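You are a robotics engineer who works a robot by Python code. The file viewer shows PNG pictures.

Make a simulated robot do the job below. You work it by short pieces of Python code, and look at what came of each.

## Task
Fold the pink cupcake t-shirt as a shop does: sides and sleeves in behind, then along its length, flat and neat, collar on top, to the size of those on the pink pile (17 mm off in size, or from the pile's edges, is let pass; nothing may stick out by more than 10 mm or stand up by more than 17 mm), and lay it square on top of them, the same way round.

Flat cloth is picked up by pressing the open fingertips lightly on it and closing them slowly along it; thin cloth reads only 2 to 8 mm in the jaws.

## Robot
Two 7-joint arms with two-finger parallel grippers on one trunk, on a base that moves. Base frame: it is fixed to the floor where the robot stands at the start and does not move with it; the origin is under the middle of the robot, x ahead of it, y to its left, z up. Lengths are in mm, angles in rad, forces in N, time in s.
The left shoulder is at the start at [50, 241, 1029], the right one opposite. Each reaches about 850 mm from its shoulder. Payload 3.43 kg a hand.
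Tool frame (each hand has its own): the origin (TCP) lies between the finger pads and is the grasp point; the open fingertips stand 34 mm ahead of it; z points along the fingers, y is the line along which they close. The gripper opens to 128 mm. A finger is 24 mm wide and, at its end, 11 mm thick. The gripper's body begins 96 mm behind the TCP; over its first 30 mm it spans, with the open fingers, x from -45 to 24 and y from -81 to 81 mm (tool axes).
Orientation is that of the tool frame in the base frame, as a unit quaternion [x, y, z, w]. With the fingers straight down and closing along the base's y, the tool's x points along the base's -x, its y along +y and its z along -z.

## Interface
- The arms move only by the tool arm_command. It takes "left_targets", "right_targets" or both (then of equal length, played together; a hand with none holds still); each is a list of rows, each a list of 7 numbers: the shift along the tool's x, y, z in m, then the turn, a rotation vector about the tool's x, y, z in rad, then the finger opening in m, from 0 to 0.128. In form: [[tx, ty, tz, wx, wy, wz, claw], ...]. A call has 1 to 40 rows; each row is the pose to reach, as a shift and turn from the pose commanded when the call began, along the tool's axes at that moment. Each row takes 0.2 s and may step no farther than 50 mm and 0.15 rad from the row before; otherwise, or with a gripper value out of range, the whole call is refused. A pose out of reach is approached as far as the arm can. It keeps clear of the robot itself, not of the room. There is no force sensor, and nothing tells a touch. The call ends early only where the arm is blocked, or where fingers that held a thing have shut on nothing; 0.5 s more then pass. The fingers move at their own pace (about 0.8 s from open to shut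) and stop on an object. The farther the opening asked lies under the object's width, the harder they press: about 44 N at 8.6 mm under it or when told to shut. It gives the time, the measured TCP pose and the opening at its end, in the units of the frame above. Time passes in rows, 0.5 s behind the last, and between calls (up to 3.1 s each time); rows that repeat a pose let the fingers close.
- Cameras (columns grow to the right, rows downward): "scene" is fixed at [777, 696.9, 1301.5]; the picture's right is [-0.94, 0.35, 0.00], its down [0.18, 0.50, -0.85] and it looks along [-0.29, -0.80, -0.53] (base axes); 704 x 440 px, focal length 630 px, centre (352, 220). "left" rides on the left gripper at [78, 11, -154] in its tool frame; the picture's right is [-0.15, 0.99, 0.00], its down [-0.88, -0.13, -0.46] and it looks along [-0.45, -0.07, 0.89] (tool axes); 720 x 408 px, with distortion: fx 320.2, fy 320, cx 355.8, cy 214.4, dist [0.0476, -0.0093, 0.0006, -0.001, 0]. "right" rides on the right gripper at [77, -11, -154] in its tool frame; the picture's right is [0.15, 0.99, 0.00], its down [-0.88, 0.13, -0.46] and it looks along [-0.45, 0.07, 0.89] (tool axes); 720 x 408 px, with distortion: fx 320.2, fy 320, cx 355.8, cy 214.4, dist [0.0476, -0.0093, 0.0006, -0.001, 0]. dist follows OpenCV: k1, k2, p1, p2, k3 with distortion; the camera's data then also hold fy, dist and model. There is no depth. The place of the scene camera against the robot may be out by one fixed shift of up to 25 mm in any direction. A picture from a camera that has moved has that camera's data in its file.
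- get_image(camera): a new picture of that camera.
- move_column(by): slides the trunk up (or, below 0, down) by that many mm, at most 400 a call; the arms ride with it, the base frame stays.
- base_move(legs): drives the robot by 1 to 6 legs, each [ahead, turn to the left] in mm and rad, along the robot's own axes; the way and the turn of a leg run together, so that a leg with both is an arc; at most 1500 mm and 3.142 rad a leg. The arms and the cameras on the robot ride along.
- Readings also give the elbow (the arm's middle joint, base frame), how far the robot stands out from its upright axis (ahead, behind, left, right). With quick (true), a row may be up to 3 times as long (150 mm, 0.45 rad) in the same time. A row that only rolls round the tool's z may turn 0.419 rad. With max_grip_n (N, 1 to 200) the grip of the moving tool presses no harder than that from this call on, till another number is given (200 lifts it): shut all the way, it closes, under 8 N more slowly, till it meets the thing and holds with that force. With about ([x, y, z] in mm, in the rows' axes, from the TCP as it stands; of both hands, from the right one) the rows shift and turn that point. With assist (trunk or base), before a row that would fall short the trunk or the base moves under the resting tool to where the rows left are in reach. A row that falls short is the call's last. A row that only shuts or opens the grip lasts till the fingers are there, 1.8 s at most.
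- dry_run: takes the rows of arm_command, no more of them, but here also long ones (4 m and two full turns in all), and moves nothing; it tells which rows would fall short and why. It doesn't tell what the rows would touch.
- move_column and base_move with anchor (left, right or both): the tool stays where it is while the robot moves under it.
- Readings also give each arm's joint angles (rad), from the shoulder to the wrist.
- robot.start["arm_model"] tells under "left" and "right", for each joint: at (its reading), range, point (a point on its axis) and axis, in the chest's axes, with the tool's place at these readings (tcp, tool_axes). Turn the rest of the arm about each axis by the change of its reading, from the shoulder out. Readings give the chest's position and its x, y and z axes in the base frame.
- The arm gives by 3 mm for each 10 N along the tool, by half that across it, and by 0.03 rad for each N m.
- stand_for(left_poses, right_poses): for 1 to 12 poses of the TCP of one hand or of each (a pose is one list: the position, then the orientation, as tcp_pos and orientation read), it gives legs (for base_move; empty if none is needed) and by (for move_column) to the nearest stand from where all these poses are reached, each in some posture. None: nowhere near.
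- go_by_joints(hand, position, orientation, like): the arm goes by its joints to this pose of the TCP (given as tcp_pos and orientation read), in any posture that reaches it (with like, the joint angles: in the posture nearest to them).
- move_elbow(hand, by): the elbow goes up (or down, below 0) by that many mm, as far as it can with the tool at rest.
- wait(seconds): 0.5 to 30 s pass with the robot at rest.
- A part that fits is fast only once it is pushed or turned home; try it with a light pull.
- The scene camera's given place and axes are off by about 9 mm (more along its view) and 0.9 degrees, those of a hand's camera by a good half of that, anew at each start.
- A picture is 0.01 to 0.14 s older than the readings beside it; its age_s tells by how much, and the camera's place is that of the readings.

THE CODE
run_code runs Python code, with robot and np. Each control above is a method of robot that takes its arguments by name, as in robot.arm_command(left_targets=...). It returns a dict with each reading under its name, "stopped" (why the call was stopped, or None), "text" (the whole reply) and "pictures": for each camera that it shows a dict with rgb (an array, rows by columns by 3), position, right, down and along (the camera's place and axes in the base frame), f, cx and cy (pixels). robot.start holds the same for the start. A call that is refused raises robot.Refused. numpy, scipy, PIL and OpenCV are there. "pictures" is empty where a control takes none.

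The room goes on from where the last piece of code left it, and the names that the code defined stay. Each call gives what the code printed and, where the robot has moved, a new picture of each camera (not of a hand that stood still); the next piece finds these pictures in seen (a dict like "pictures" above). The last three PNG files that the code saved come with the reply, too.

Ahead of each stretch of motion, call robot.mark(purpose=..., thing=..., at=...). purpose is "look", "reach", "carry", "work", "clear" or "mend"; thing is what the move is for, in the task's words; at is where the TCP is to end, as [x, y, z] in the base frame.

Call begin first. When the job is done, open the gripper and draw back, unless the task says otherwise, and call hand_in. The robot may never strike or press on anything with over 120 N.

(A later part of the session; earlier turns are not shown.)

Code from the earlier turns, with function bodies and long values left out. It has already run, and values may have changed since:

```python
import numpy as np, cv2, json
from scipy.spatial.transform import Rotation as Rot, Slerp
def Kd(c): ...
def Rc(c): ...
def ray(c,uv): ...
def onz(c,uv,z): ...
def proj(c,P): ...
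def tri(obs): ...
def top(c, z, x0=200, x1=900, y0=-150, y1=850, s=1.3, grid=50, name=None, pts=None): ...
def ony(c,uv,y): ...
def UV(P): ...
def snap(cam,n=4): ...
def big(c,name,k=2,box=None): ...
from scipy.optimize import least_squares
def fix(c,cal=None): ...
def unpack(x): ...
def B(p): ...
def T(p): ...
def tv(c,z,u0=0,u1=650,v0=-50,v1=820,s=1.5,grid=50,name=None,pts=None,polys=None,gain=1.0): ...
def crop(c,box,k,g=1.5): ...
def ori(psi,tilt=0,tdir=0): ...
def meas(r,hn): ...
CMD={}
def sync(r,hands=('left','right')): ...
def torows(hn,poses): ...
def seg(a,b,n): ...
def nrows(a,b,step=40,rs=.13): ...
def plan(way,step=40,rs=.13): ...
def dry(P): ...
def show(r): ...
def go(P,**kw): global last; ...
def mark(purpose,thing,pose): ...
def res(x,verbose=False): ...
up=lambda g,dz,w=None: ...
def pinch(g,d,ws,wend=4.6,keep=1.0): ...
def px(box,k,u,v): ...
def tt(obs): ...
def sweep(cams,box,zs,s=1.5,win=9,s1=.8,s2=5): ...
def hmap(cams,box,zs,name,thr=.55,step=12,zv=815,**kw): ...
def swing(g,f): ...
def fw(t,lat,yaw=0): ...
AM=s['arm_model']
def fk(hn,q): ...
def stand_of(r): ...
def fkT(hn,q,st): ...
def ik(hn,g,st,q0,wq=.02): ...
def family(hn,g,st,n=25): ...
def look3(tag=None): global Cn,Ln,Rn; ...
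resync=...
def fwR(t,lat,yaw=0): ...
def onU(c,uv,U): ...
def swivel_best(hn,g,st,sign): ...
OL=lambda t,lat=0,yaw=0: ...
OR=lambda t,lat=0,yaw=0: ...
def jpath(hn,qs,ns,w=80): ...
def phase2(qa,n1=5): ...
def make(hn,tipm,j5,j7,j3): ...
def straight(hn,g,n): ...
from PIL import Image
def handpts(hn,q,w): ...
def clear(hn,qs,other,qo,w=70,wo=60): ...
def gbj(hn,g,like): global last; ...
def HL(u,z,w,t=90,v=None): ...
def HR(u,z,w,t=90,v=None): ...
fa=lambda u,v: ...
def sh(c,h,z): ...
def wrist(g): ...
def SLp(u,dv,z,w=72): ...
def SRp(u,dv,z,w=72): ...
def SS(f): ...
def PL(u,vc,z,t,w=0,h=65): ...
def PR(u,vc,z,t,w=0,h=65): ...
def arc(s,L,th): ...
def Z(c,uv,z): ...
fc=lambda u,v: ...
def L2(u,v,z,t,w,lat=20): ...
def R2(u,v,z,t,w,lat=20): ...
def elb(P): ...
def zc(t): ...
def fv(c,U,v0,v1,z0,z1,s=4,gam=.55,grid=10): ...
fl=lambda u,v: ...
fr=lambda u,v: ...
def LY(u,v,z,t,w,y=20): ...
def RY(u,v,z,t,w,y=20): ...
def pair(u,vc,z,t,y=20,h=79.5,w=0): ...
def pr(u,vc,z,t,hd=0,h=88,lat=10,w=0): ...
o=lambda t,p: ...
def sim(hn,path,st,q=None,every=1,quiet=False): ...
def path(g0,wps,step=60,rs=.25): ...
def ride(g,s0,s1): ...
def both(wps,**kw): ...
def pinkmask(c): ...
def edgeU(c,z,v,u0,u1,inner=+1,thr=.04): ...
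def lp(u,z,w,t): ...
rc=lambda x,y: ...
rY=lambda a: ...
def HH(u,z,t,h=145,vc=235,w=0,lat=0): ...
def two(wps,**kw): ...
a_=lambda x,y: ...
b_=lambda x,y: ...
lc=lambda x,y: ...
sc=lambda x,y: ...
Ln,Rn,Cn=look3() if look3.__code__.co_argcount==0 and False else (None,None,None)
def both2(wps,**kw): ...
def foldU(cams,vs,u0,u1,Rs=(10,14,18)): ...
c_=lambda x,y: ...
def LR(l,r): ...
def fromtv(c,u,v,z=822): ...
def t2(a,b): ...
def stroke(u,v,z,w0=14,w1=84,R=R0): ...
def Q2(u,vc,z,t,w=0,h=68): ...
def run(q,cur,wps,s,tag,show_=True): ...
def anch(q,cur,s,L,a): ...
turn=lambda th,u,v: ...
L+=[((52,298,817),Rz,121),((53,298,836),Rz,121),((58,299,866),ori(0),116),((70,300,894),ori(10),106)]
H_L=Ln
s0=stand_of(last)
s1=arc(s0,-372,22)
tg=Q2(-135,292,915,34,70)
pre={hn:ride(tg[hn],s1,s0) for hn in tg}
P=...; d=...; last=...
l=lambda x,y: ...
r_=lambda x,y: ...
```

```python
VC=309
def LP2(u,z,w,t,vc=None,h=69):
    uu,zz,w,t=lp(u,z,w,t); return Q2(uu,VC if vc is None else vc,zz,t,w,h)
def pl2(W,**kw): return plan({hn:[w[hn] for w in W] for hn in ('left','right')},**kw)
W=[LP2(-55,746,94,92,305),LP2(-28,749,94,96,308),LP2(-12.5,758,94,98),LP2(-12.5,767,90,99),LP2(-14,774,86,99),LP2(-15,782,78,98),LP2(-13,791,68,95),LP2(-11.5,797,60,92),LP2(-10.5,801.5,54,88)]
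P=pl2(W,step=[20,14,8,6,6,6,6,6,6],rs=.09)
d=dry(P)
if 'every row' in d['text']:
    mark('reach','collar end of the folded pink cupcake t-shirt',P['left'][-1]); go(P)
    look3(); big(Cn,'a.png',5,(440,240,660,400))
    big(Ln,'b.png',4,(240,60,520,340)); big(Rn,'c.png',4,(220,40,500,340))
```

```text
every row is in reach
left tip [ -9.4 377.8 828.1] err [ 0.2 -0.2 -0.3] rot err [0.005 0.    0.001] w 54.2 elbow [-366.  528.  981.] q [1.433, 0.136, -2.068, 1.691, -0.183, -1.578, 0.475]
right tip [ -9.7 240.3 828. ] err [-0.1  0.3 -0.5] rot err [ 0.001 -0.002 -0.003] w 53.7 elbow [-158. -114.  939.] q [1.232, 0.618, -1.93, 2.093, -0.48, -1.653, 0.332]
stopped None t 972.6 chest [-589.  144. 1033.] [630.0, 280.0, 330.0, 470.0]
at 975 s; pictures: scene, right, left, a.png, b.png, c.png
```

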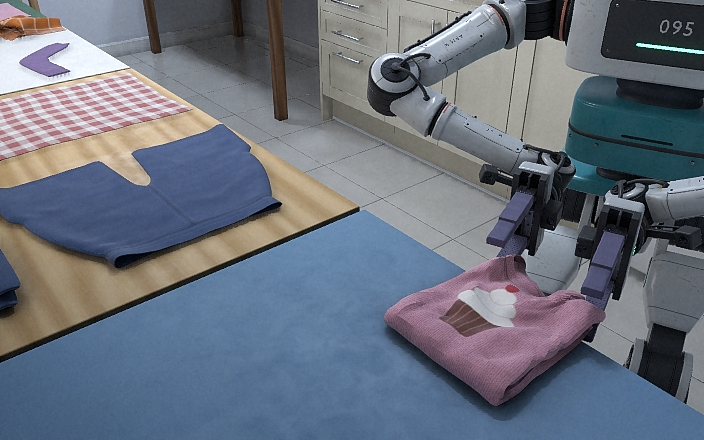

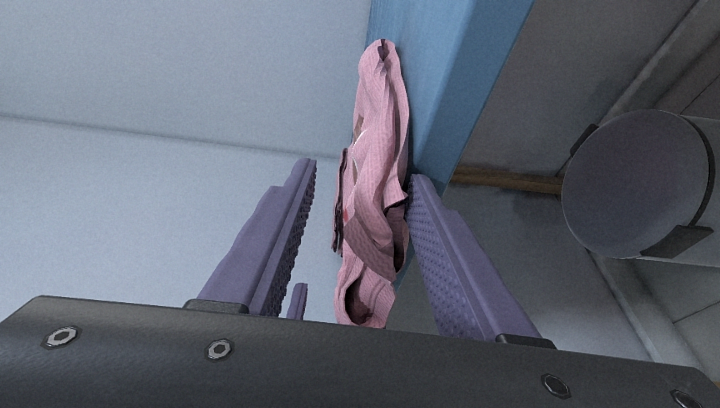

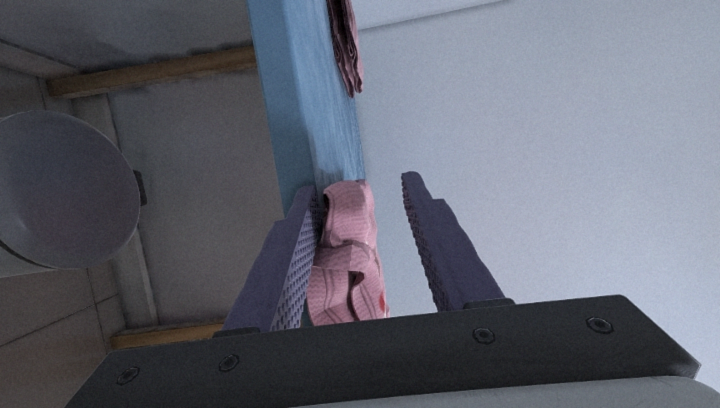

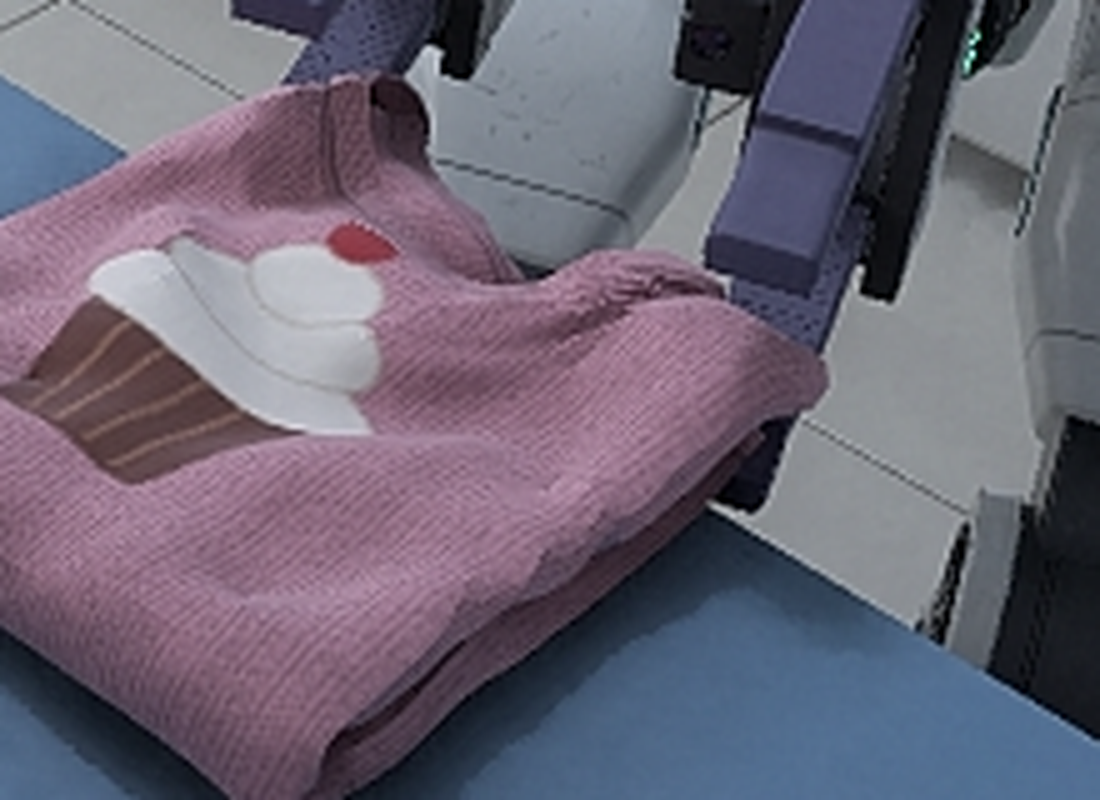

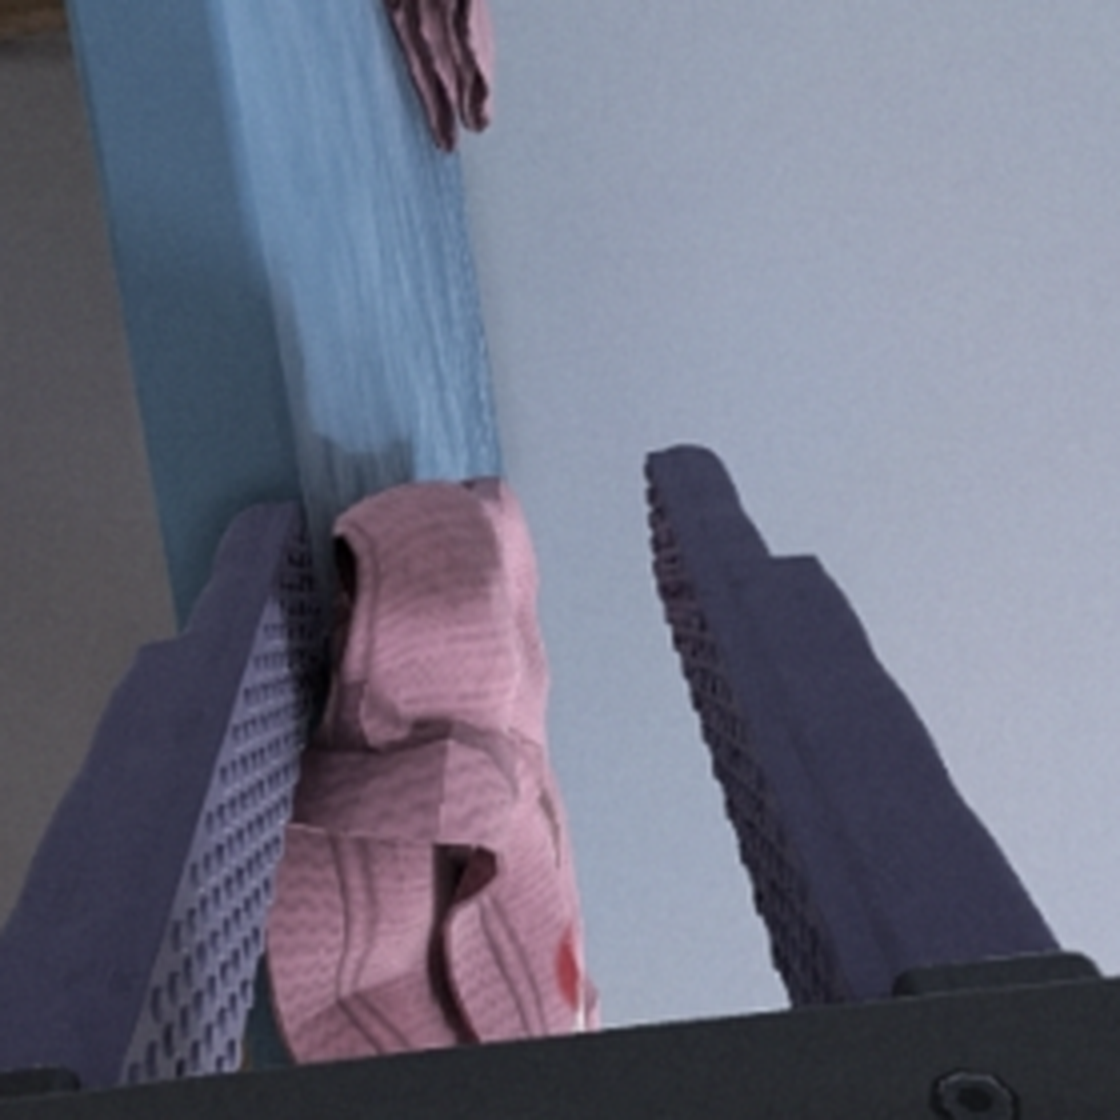

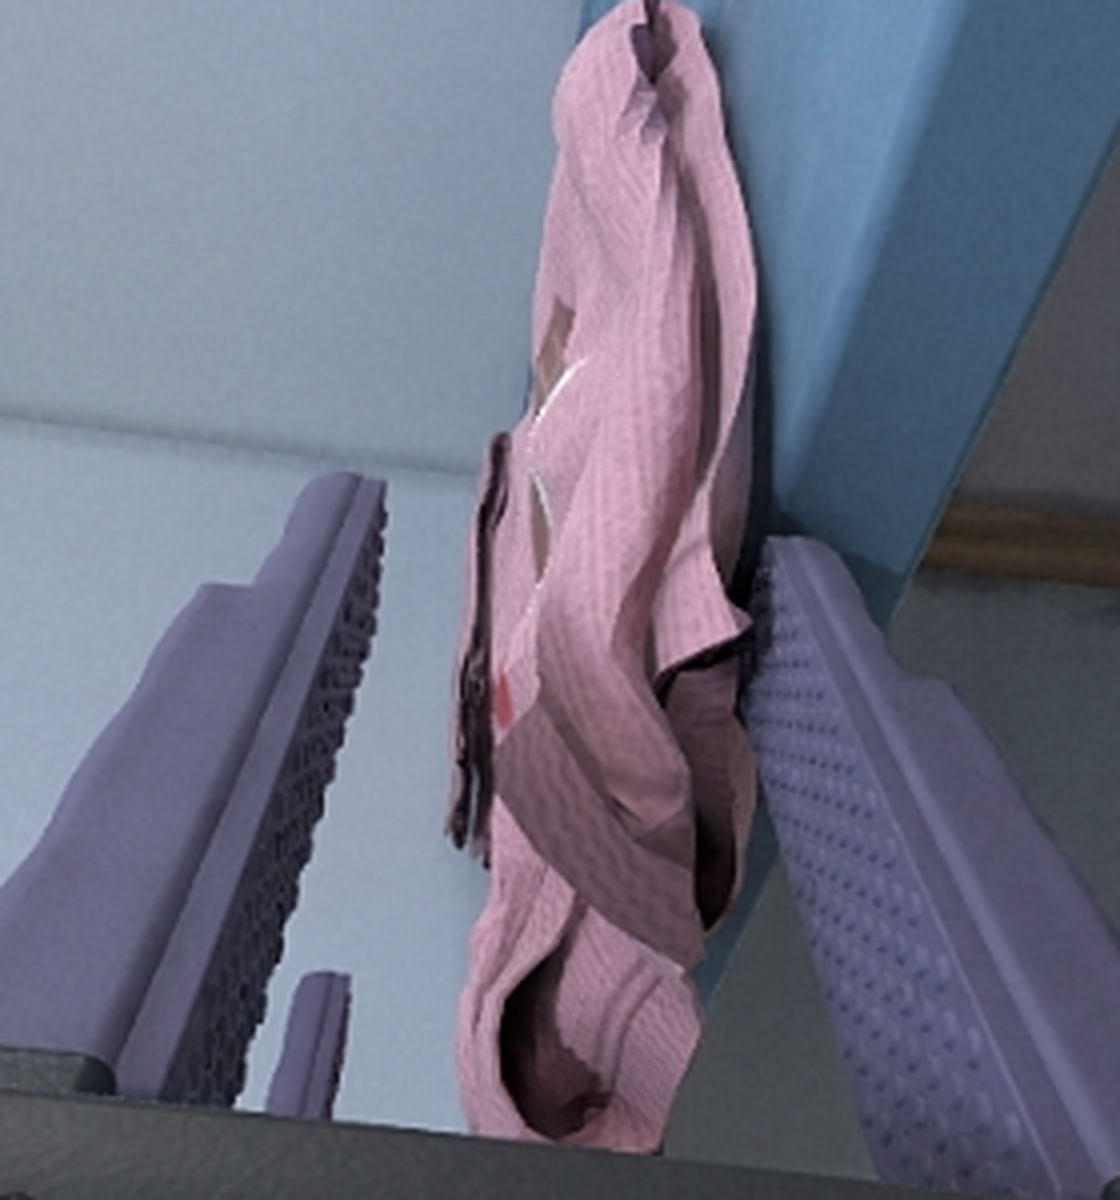

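```python
for z in (804,808,812): print(z,Z(Cn,(593,327),z),Z(Cn,(605.5,317),z+8),Z(Cn,(581.5,340.5),800))
print([np.round(onU(Rn,(220+752/4,40+625/4),u),0).tolist() for u in (-15,-25,-35)])
print(proj(fix(Cn),B(np.array([[-14.6,389.3,801.5],[-14.6,389.3,790.5],[-4,389,800]]))))
big(Cn,'a.png',12,(560,295,620,350)); big(Ln,'b.png',10,(290,170,390,290))
```

```text
804 [[-19. 383. 804.]] [[-37. 387. 812.]] [[  7. 385. 800.]]
808 [[-15. 385. 808.]] [[-32. 389. 816.]] [[  7. 385. 800.]]
812 [[-10. 387. 812.]] [[-27. 391. 820.]] [[  7. 385. 800.]]
[[[-15.0, 238.0, 801.0]], [[-25.0, 229.0, 805.0]], [[-35.0, 220.0, 808.0]]]
[[595.3333479  333.15189503]
 [593.52409198 340.33014408]
 [589.73281992 338.0605239 ]]
at 975 s; pictures: a.png, b.png
```

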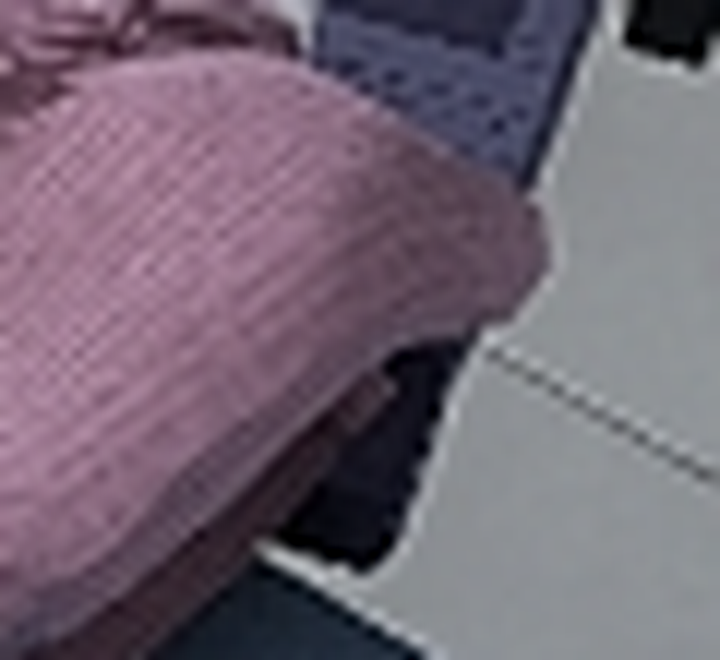

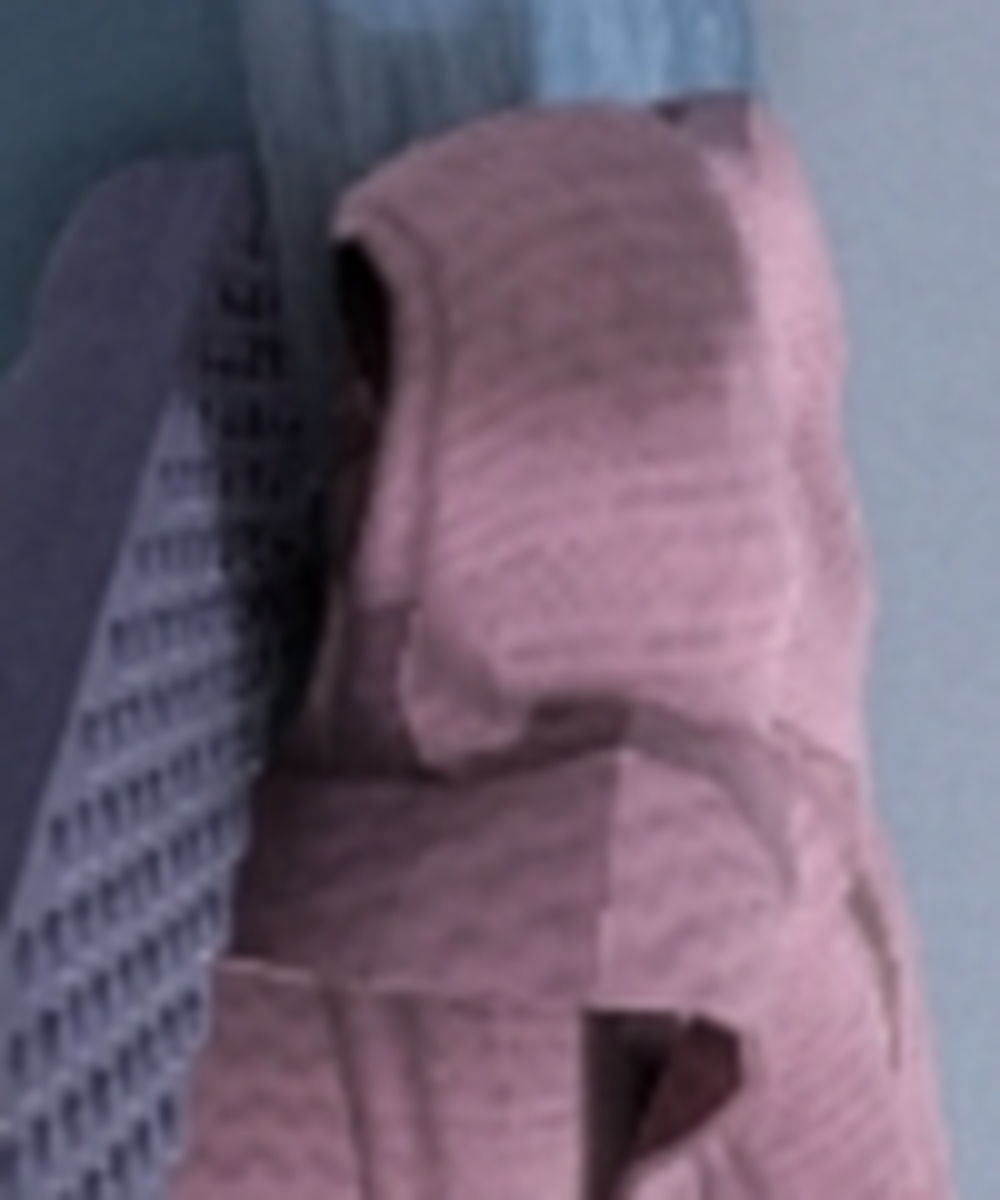

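```python
W=[LP2(-10.5,804,50,78),LP2(-10.2,806.5,44,68)]
P=pl2(W,step=8,rs=.07)
for w in (35,27,19,12,0,0,0):
    g=LP2(-10.2,806.5,max(w,7),68)
    for hn in P: P[hn].append((g[hn][0],g[hn][1],w))
cur={hn:P[hn][-1] for hn in P}
for hn in P: P[hn]+=path(cur[hn],[w[hn] for w in [Q2(-8,VC,820,66,0,69),Q2(-2,VC,848,62,0,69),Q2(10,VC,880,57,0,69)]],14,.08)
d=dry(P)
if 'every row' in d['text']:
    mark('carry','folded pink cupcake t-shirt',PL(302,644,853,63)); go(P)
    look3(); big(Cn,'a.png',4,(370,180,660,420))
    big(Ln,'b.png',4,(240,60,520,340)); big(Rn,'c.png',4,(240,40,520,340))
```

```text
every row is in reach
left tip [  9.5 377.6 879.9] err [-0.5 -0.4 -0.1] rot err [ 0.004 -0.006  0.   ] w 6.8 elbow [-365.  532. 1069.] q [1.702, 0.157, -1.768, 1.642, 0.63, -1.395, -0.108]
right tip [  9.9 239.6 880.1] err [-0.1 -0.4  0.1] rot err [-0.002  0.003  0.   ] w 7.1 elbow [-152. -149. 1018.] q [1.508, 0.761, -1.55, 2.166, 0.497, -1.424, 0.122]
stopped None t 979.2 chest [-589.  144. 1033.] [650.0, 280.0, 330.0, 500.0]
at 981 s; pictures: scene, right, left, a.png, b.png, c.png
```

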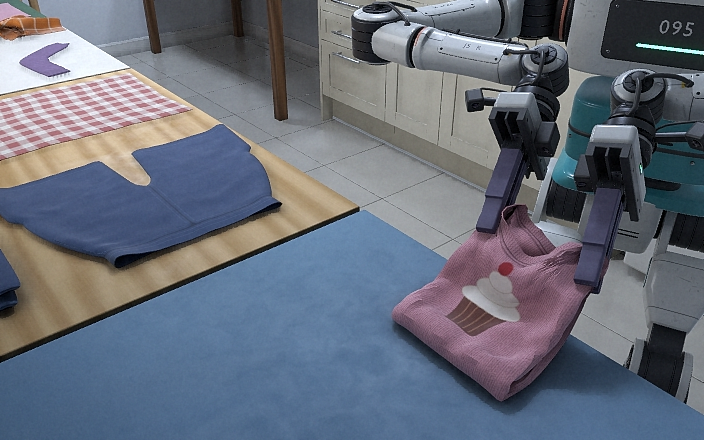

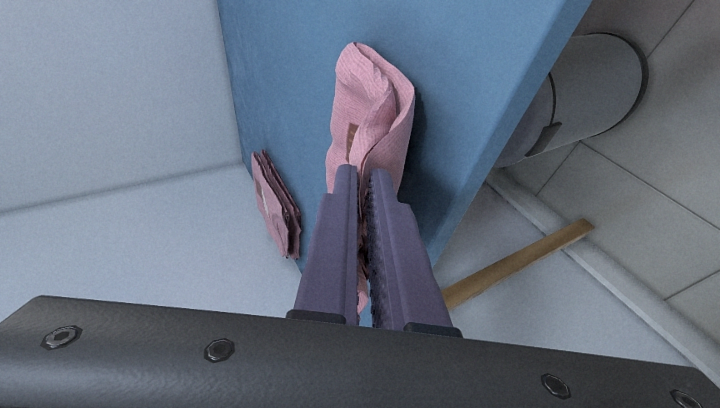

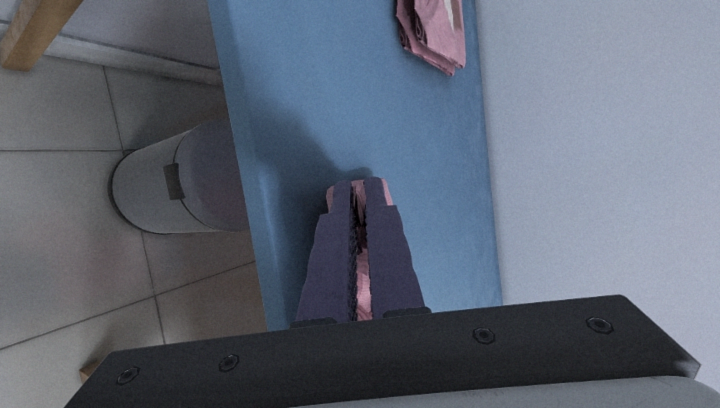

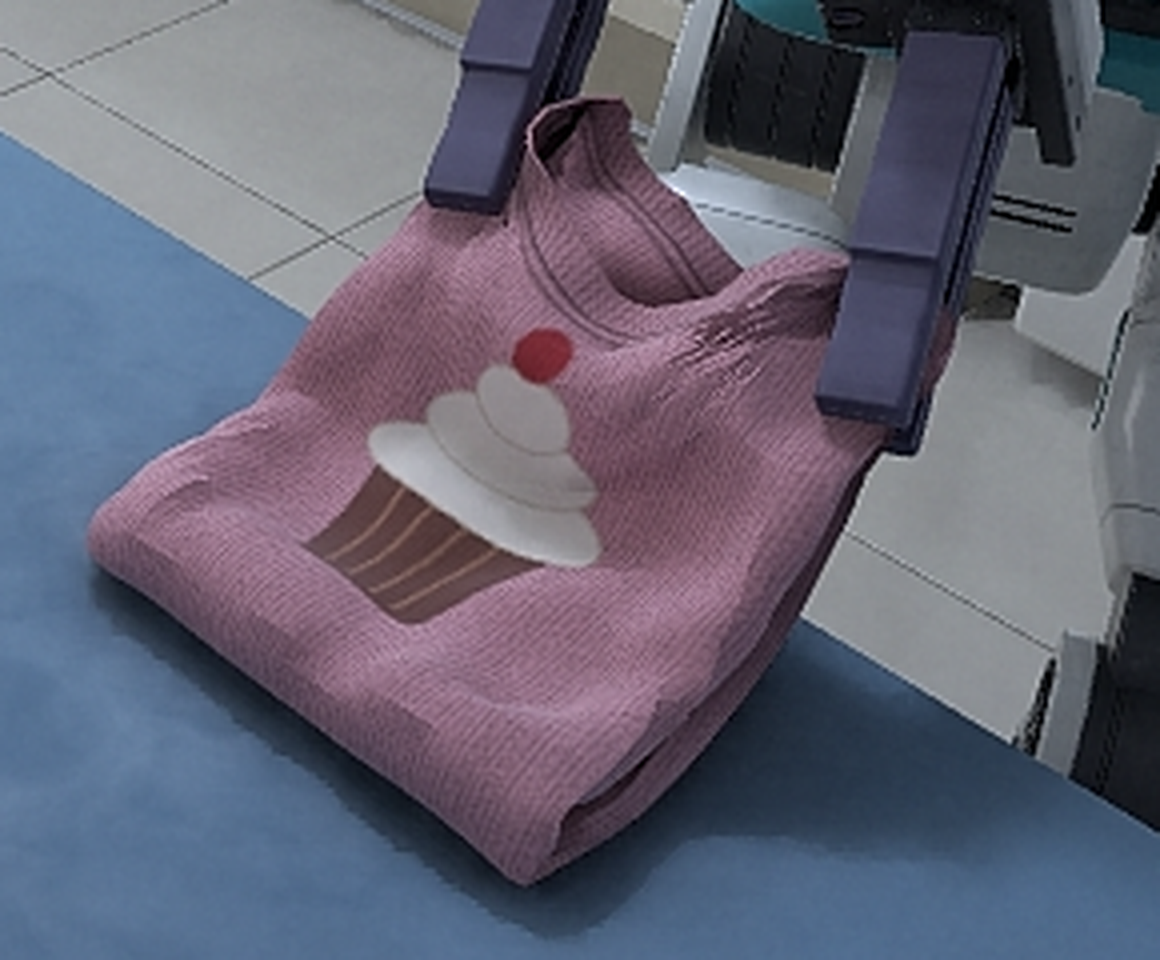

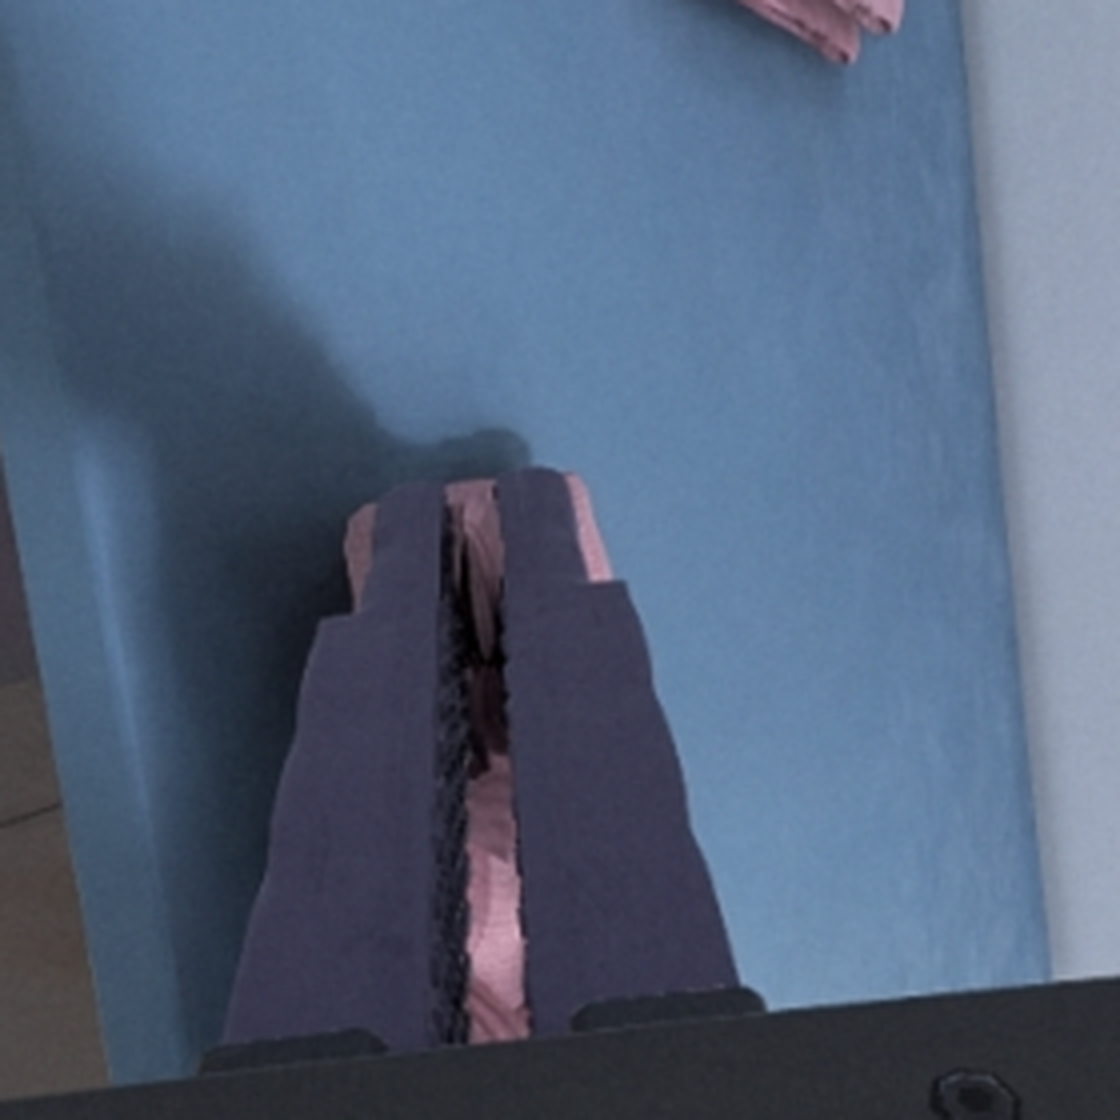

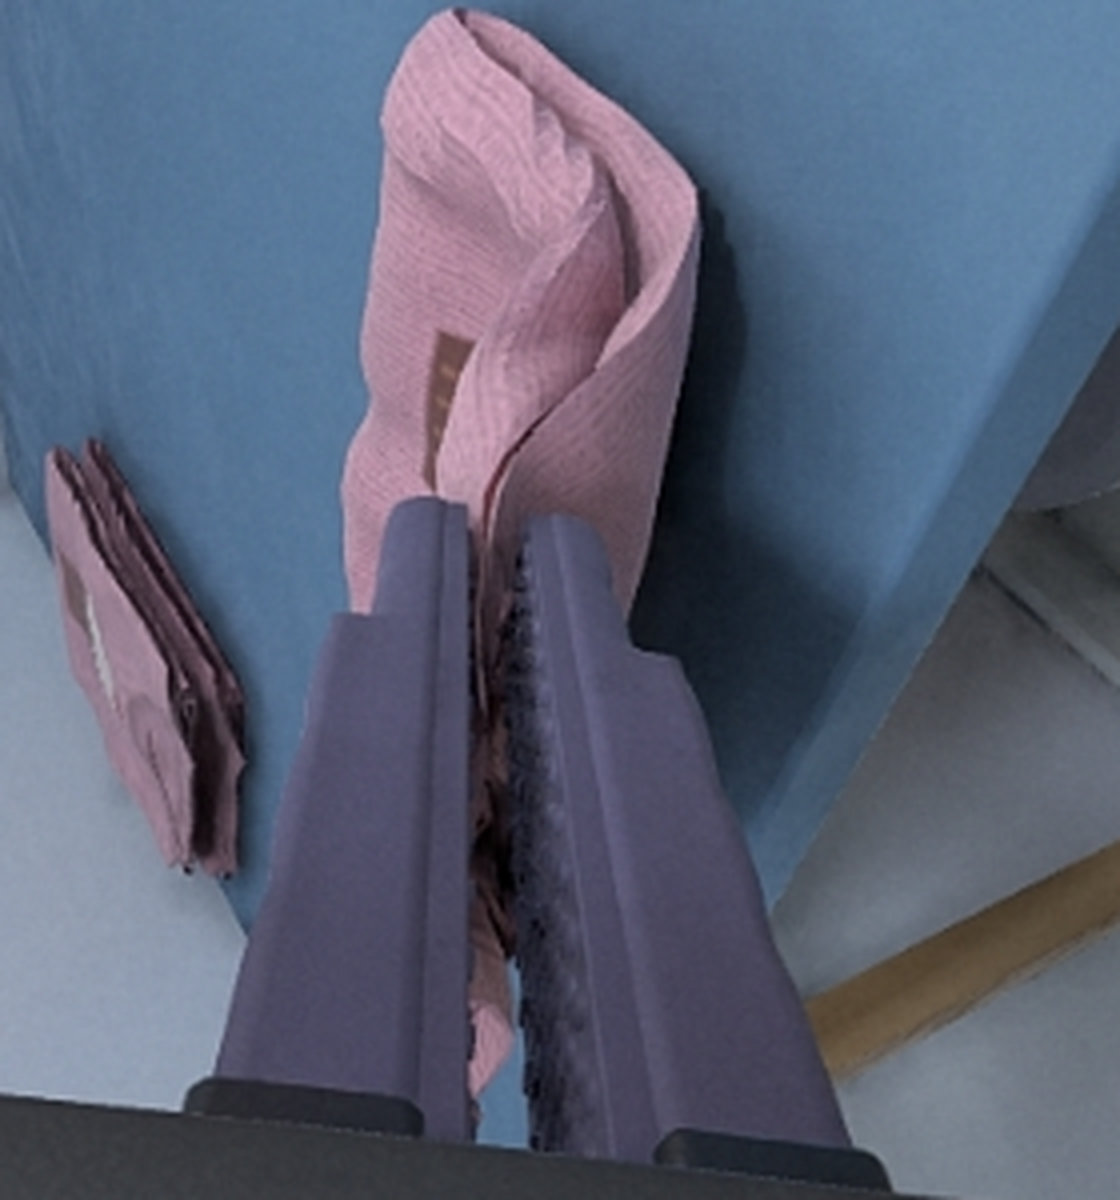

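```python
s1=stand_of(last)
for L_,a_ in [(372,-3),(375,1.5),(385,5.5)]:
    q={hn:np.array(last[hn+'_joint angles']) for hn in CMD};cur=dict(CMD)
    run(q,cur,[Q2(40,VC,960,56,0,69),Q2(70,VC+10,1040,56,0,69)],s1,'lift',False)
    s2=arc(s1,L_,a_);print('=== stand',np.round(s2[0]),round(s2[1],1))
    cur={hn:ride(cur[hn],s1,s2) for hn in cur};print({k:np.round(v[0]) for k,v in cur.items()})
    run(q,cur,[Q2(462,644,990,58,0,69),Q2(420,644,970,58,0,69)],s2,'lay1')
    s3=anch(q,cur,s2,-62,0)
    run(q,cur,[Q2(355,644,922,59,0,69)],s3,'lay2')
    s4=anch(q,cur,s3,-80,0)
    run(q,cur,[Q2(302,644,853,63,0,69),Q2(255,644,865,62,0,69)],s4,'lay3')
```

```text
=== stand [-243.  280. 1033.] 19.9
{'left': array([ 428.,  489., 1040.]), 'right': array([ 421.,  351., 1040.])}
lay1 l [462, 713, 990] 0.0 541 [-37, 712, 1090] [0.89, -0.98, -0.77]
lay1 l [420, 713, 970] 0.0 497 [-67, 747, 1084] [0.81, -1.04, -0.64]
lay1 r [462, 575, 990] 0.0 554 [167, 197, 1076] [0.74, -1.14, -0.26]
lay1 r [420, 575, 970] 0.0 525 [173, 186, 1069] [0.68, -1.25, -0.12]
anchored l 558 [ -88.  684. 1077.]
anchored r 578 [  95.  205. 1066.]
stand [-301.  259. 1033.] 19.9
lay2 l [355, 713, 922] 0.0 488 [-138, 741, 1057] [0.7, -0.97, -0.57]
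lay2 r [355, 575, 922] 0.0 532 [108, 184, 1044] [0.58, -1.21, -0.04]
anchored l 568 [-161.  659. 1050.]
anchored r 600 [  -7.  219. 1040.]
stand [-376.  232. 1033.] 19.9
lay3 l [302, 713, 853] 0.0 512 [-209, 710, 1008] [0.46, -0.79, -0.45]
lay3 l [255, 713, 865] 0.0 468 [-244, 737, 1017] [0.47, -0.89, -0.43]
lay3 r [302, 575, 853] 0.0 565 [12, 191, 1001] [0.41, -1.04, 0.03]
lay3 r [255, 575, 865] 0.0 539 [18, 183, 1009] [0.42, -1.2, 0.09]
=== stand [-246.  295. 1033.] 24.4
{'left': array([ 407.,  556., 1040.]), 'right': array([ 410.,  418., 1040.])}
lay1 l [462, 713, 990] 0.0 560 [-41, 699, 1089] [0.92, -0.95, -0.82]
lay1 l [420, 713, 970] 0.0 516 [-71, 739, 1084] [0.83, -1.02, -0.66]
lay1 r [462, 575, 990] 0.0 527 [193, 191, 1075] [0.72, -1.22, -0.21]
lay1 r [420, 575, 970] 0.0 497 [196, 184, 1067] [0.67, -1.32, -0.08]
anchored l 576 [ -91.  666. 1075.]
anchored r 552 [ 126.  195. 1065.]
stand [-302.  269. 1033.] 24.4
lay2 l [355, 713, 922] 0.0 506 [-141, 733, 1056] [0.71, -0.95, -0.59]
lay2 r [355, 575, 922] 0.0 506 [133, 182, 1043] [0.56, -1.28, -0.0]
anchored l 584 [-163.  636. 1046.]
anchored r 577 [  35.  200. 1040.]
stand [-375.  236. 1033.] 24.4
lay3 l [302, 713, 853] 0.0 529 [-213, 698, 1003] [0.48, -0.76, -0.49]
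lay3 l [255, 713, 865] 0.0 484 [-248, 728, 1012] [0.48, -0.87, -0.47]
lay3 r [302, 575, 853] 0.0 543 [42, 186, 1001] [0.38, -1.13, 0.08]
lay3 r [255, 575, 865] 0.0 518 [44, 183, 1008] [0.4, -1.28, 0.12]
=== stand [-242.  311. 1033.] 28.4
{'left': array([ 390.,  617., 1040.]), 'right': array([ 404.,  479., 1040.])}
lay1 l [462, 713, 990] 0.0 571 [-43, 691, 1088] [0.93, -0.93, -0.84]
lay1 l [420, 713, 970] 0.0 527 [-72, 736, 1085] [0.83, -1.01, -0.66]
lay1 r [462, 575, 990] 0.0 496 [218, 188, 1073] [0.7, -1.29, -0.16]
lay1 r [420, 575, 970] 0.0 466 [219, 185, 1066] [0.66, -1.38, -0.04]
anchored l 585 [ -92.  656. 1074.]
anchored r 523 [ 156.  189. 1064.]
stand [-297.  282. 1033.] 28.4
lay2 l [355, 713, 922] 0.0 515 [-142, 731, 1055] [0.71, -0.94, -0.6]
lay2 r [355, 575, 922] 0.0 477 [160, 183, 1042] [0.55, -1.36, 0.04]
anchored l 592 [-163.  624. 1045.]
anchored r 549 [  72.  189. 1040.]
stand [-367.  244. 1033.] 28.4
lay3 l [302, 713, 853] 0.0 536 [-214, 693, 1001] [0.49, -0.75, -0.52]
lay3 l [255, 713, 865] 0.0 492 [-250, 726, 1010] [0.48, -0.86, -0.48]
lay3 r [302, 575, 853] 0.0 517 [73, 184, 1001] [0.36, -1.23, 0.13]
lay3 r [255, 575, 865] 0.0 492 [73, 186, 1007] [0.38, -1.37, 0.16]
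at 981 s; pictures: none, as the robot has not moved
```

```python
print(np.round(AM['left']['range'],2).tolist())
def ik_el(hn,g,st,q0,ez):
    rg=np.array(AM[hn]['range']);Rg=g[1].as_matrix()
    def f(q):
        p,R,pts=fkT(hn,q,st);return np.r_[(p-g[0])/100,Rot.from_matrix(R@Rg.T).as_rotvec()*2,.3*(pts[3][2]-ez)/100,.002*(q-q0)]
    so=least_squares(f,np.clip(q0,rg[:,0]+.02,rg[:,1]-.02),bounds=(rg[:,0]+.01,rg[:,1]-.01),max_nfev=100);return so.x
s2=arc(s1,380,4)
q={hn:np.array(last[hn+'_joint angles']) for hn in CMD};cur=dict(CMD)
run(q,cur,[Q2(40,VC,960,56,0,69),Q2(70,VC+10,1040,56,0,69)],s1,'lift')
q0={k:v.copy() for k,v in q.items()};c0=dict(cur)
for dz in (80,120):
    q={k:v.copy() for k,v in q0.items()};cur=dict(c0)
    ez=fkT('left',q['left'],s1)[2][3][2]+dz
    for e_ in np.linspace(ez-dz,ez,6): q['left']=ik_el('left',cur['left'],s1,q['left'],e_)
    print('== dz',dz,np.round(q['left'],2),np.round(fkT('left',q['left'],s1)[2][3]),np.round(s2[0]),s2[1])
    cur={hn:ride(cur[hn],s1,s2) for hn in cur}
    run(q,cur,[Q2(462,644,990,58,0,69),Q2(420,644,970,58,0,69),Q2(355,644,922,59,0,69),Q2(302,644,853,63,0,69),Q2(255,644,865,62,0,69)],s2,'lay')
    print(np.round(q['left'],2))
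```

```text
[[-1.15, 2.97], [-0.4, 2.57], [-2.57, 2.57], [0.03, 2.51], [-2.86, 2.86], [-2.01, 2.01], [-3.0, 3.0]]
lift l [40, 378, 960] 0.0 482 [-364, 516, 1106] [0.81, -1.37, -0.32]
lift l [70, 388, 1040] 0.0 526 [-364, 492, 1136] [0.93, -1.33, -0.54]
lift r [40, 240, 960] 0.0 353 [-153, -149, 1056] [0.74, -1.41, -0.05]
lift r [70, 250, 1040] 0.0 404 [-152, -129, 1091] [0.91, -1.41, -0.23]
== dz 80 [ 2.24 -0.05 -2.09  1.2   1.38 -1.01 -0.39] [-395.  452. 1216.] [-244.  305. 1033.] 26.930551424612382
lay l [462, 713, 990] 0.0 568 [-49, 668, 1147] [1.35, -0.71, -0.69]
lay l [420, 713, 970] 0.0 524 [-78, 699, 1169] [1.17, -0.72, -0.42]
lay l [355, 713, 922] 0.0 453 [-113, 742, 1167] [0.82, -0.82, -0.08]
lay l [302, 713, 853] 0.0 398 [-128, 779, 1122] [0.4, -0.98, 0.22]
lay l [255, 713, 865] 0.0 352 [-161, 795, 1137] [0.41, -1.04, 0.21]
lay r [462, 575, 990] 0.0 509 [208, 189, 1074] [0.71, -1.26, -0.18]
lay r [420, 575, 970] 0.0 479 [210, 184, 1066] [0.66, -1.36, -0.06]
lay r [355, 575, 922] 0.0 435 [210, 191, 1045] [0.55, -1.5, 0.14]
lay r [302, 575, 853] 0.0 411 [202, 212, 1005] [0.34, -1.62, 0.33]
lay r [255, 575, 865] 0.0 392 [195, 232, 1008] [0.38, -1.76, 0.36]
[ 2.02  0.58 -2.27  2.04  0.41 -1.04  0.21]
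== dz 120 [ 2.48 -0.28 -2.55  1.2   1.9  -0.67 -0.42] [-421.  373. 1256.] [-244.  305. 1033.] 26.930551424612382
lay l [462, 713, 990] 0.0 568 [-49, 630, 1178] [1.75, -0.52, -0.69]
lay l [420, 713, 970] 0.0 524 [-76, 648, 1209] [1.41, -0.49, -0.31]
lay l [355, 713, 922] 0.0 453 [-106, 690, 1215] [0.87, -0.62, 0.18]
lay l [302, 713, 853] 0.0 398 [-112, 739, 1171] [0.41, -0.89, 0.48]
lay l [255, 713, 865] 0.0 352 [-143, 752, 1191] [0.41, -0.94, 0.48]
lay r [462, 575, 990] 0.0 509 [208, 189, 1074] [0.71, -1.26, -0.18]
lay r [420, 575, 970] 0.0 479 [210, 184, 1066] [0.66, -1.36, -0.06]
lay r [355, 575, 922] 0.0 435 [210, 191, 1045] [0.55, -1.5, 0.14]
lay r [302, 575, 853] 0.0 411 [202, 212, 1005] [0.34, -1.62, 0.33]
lay r [255, 575, 865] 0.0 392 [195, 232, 1008] [0.38, -1.76, 0.36]
[ 2.2   0.41 -2.51  2.04  0.41 -0.94  0.48]
at 981 s; pictures: none, as the robot has not moved
```

```python
P=pl2([Q2(38,VC,922,56,0,69),Q2(72,VC,958,56,0,69.5),Q2(100,VC,986,56,0,69.5),Q2(104,VC+3,1012,56,0,69.5),Q2(100,VC+10,1042,56,0,69.5)],step=14,rs=.08)
elb(P)
d=dry(P)
if 'every row' in d['text']:
    mark('carry','folded pink cupcake t-shirt',PL(302,644,853,63)); r=go(P)
    look3(); big(Cn,'a.png',3,(330,30,660,420)); big(Rn,'c.png',4,(240,0,560,300))
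```

```text
[(530, 453), (526, 460), (523, 468), (518, 476), (513, 485), (508, 494), (502, 503), (496, 513), (488, 523), (480, 534), (470, 544), (467, 548), (464, 553), (465, 553), (465, 554), (466, 555)]
every row is in reach
left tip [  99.5  388.5 1041.9] err [-0.5  0.  -0.1] rot err [-0.002 -0.002 -0.001] w 6.8 elbow [-353.  467. 1131.] q [1.89, -0.052, -1.566, 1.004, 0.934, -1.262, -0.628]
right tip [  99.   249.3 1042. ] err [-1.  -0.2  0. ] rot err [-0.001  0.003 -0.   ] w 7.1 elbow [-152. -127. 1092.] q [1.787, 0.675, -1.372, 1.723, 0.918, -1.342, -0.297]
stopped None t 985.1 chest [-589.  144. 1033.] [740.0, 280.0, 290.0, 490.0]
at 986 s; pictures: scene, right, left, a.png, c.png
```

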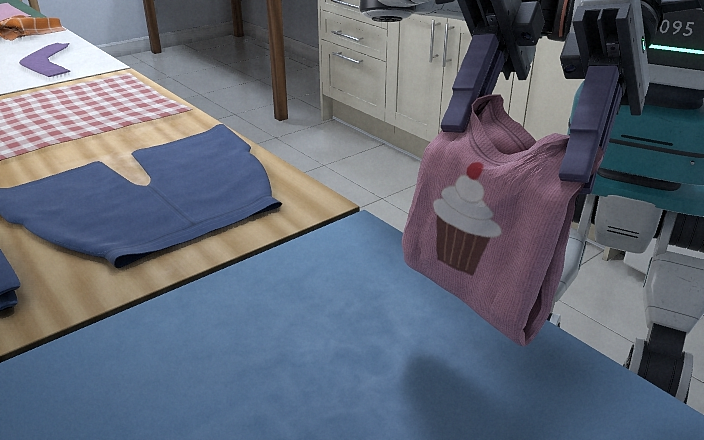

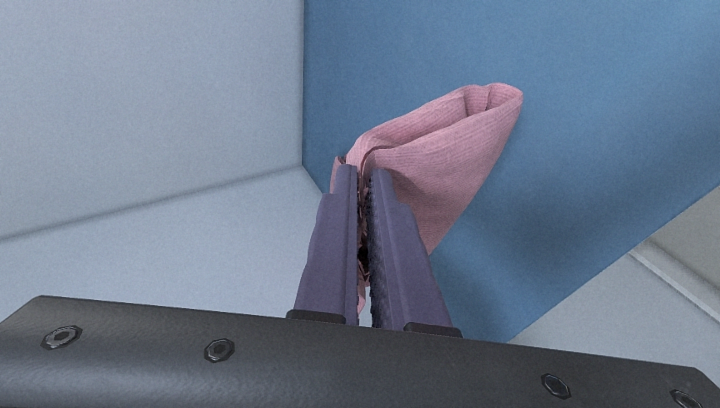

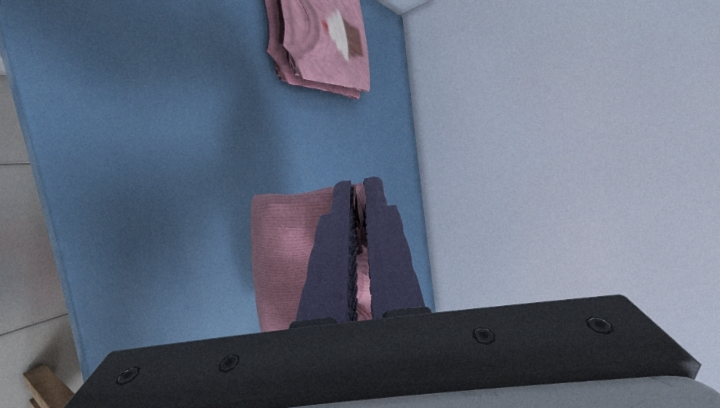

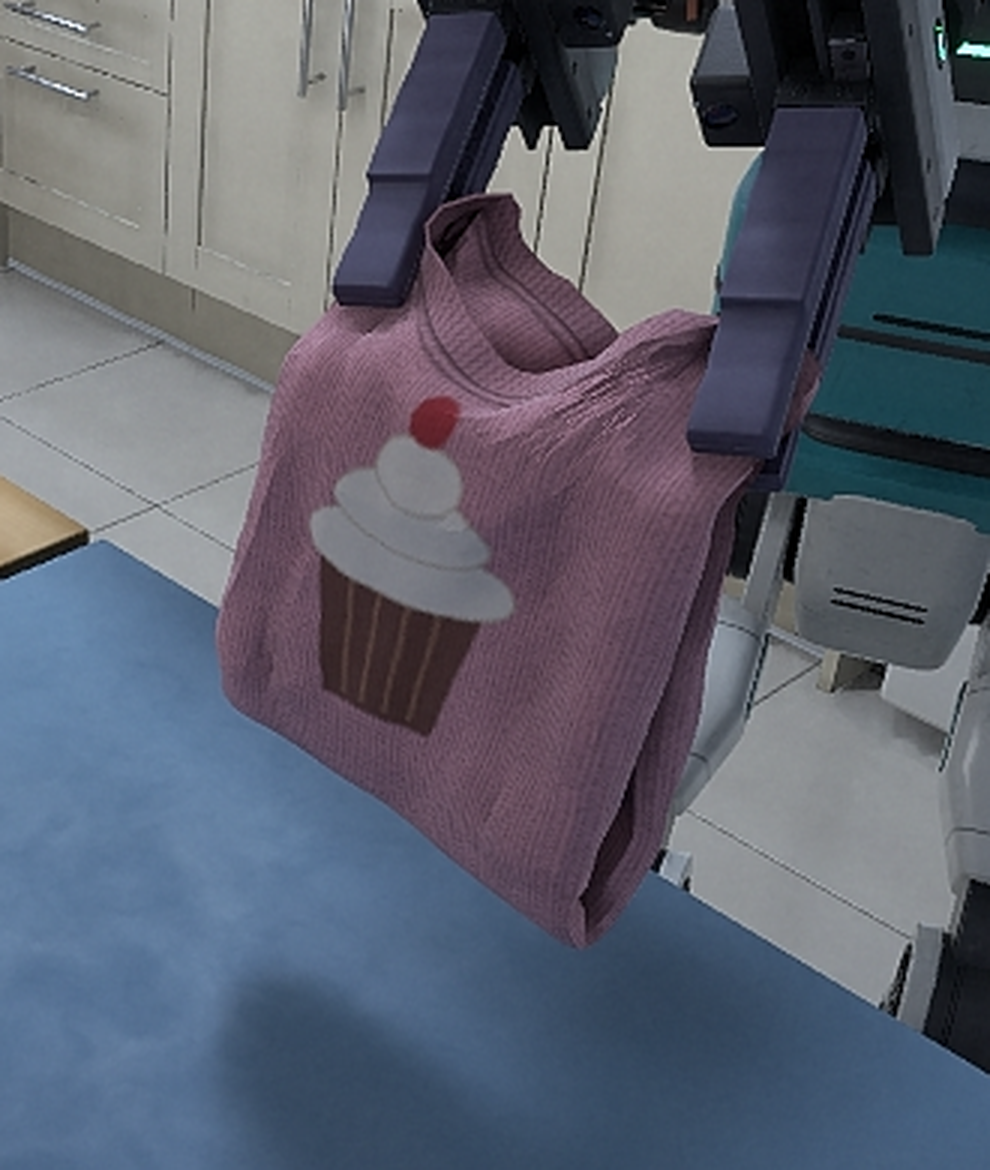

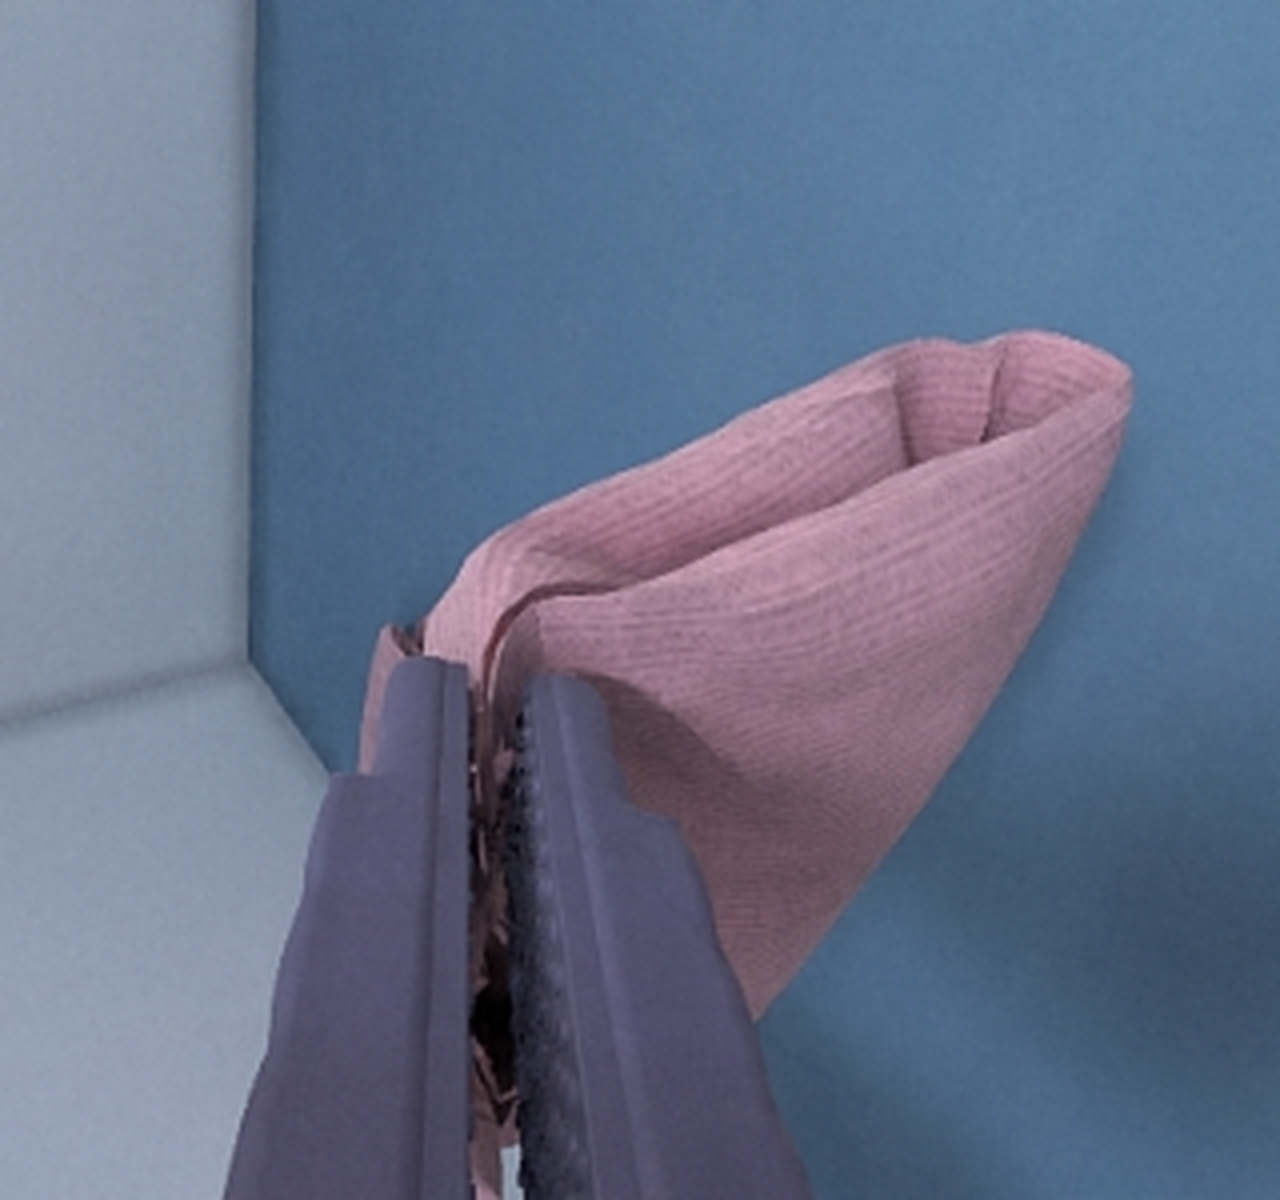

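```python
print('R bottom',tt([(Rn,(520,92)),(Cn,(406,264))]),'L bottom',tt([(Ln,(254,198)),(Cn,(525,345))]))
J_L,J_R,J_C=Ln,Rn,Cn
s1=stand_of(last); s2=arc(s1,380,4); print(s2,{hn:np.round(ride(CMD[hn],s1,s2)[0]) for hn in CMD})
mark('carry','folded pink cupcake t-shirt',PL(302,644,853,63))
r=robot.base_move(legs=[[380,float(np.radians(4))]]); last=r; resync(); show(r); print(stand_of(last))
look3(); tv(Ln,830,220,520,500,780,s=3.4,grid=20,name='a.png'); tv(Rn,830,220,520,500,780,s=3.4,grid=20,name='b.png')
```

```text
R bottom (array([129.7, 226.7, 878.4]), [[-0.9, -5.3], [3.7, 0.4]]) L bottom (array([139.2, 393.4, 877.9]), [[0.2, 0.3], [0.3, 0.2]])
(array([-244.33615646,  304.59498142, 1033.4       ]), np.float64(26.930551424612382)) {'left': array([ 426.,  596., 1042.]), 'right': array([ 436.,  457., 1042.])}
left tip [ 425.4  597.8 1040.7] err [0. 0. 0.] rot err [0. 0. 0.] w 6.8 elbow [ -32.  643. 1131.] q [1.89, -0.054, -1.566, 1.002, 0.934, -1.262, -0.628]
right tip [ 435.3  459.  1040.8] err [0. 0. 0.] rot err [0. 0. 0.] w 7.1 elbow [ 211.   65. 1091.] q [1.785, 0.675, -1.374, 1.721, 0.916, -1.342, -0.297]
stopped None t 988.4 chest [-244.  305. 1033.] [740.0, 280.0, 290.0, 490.0]
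(array([-243.93747237,  305.12979136, 1033.4       ]), np.float64(27.035679441803957))
at 993 s; pictures: scene, right, left, a.png, b.png
```

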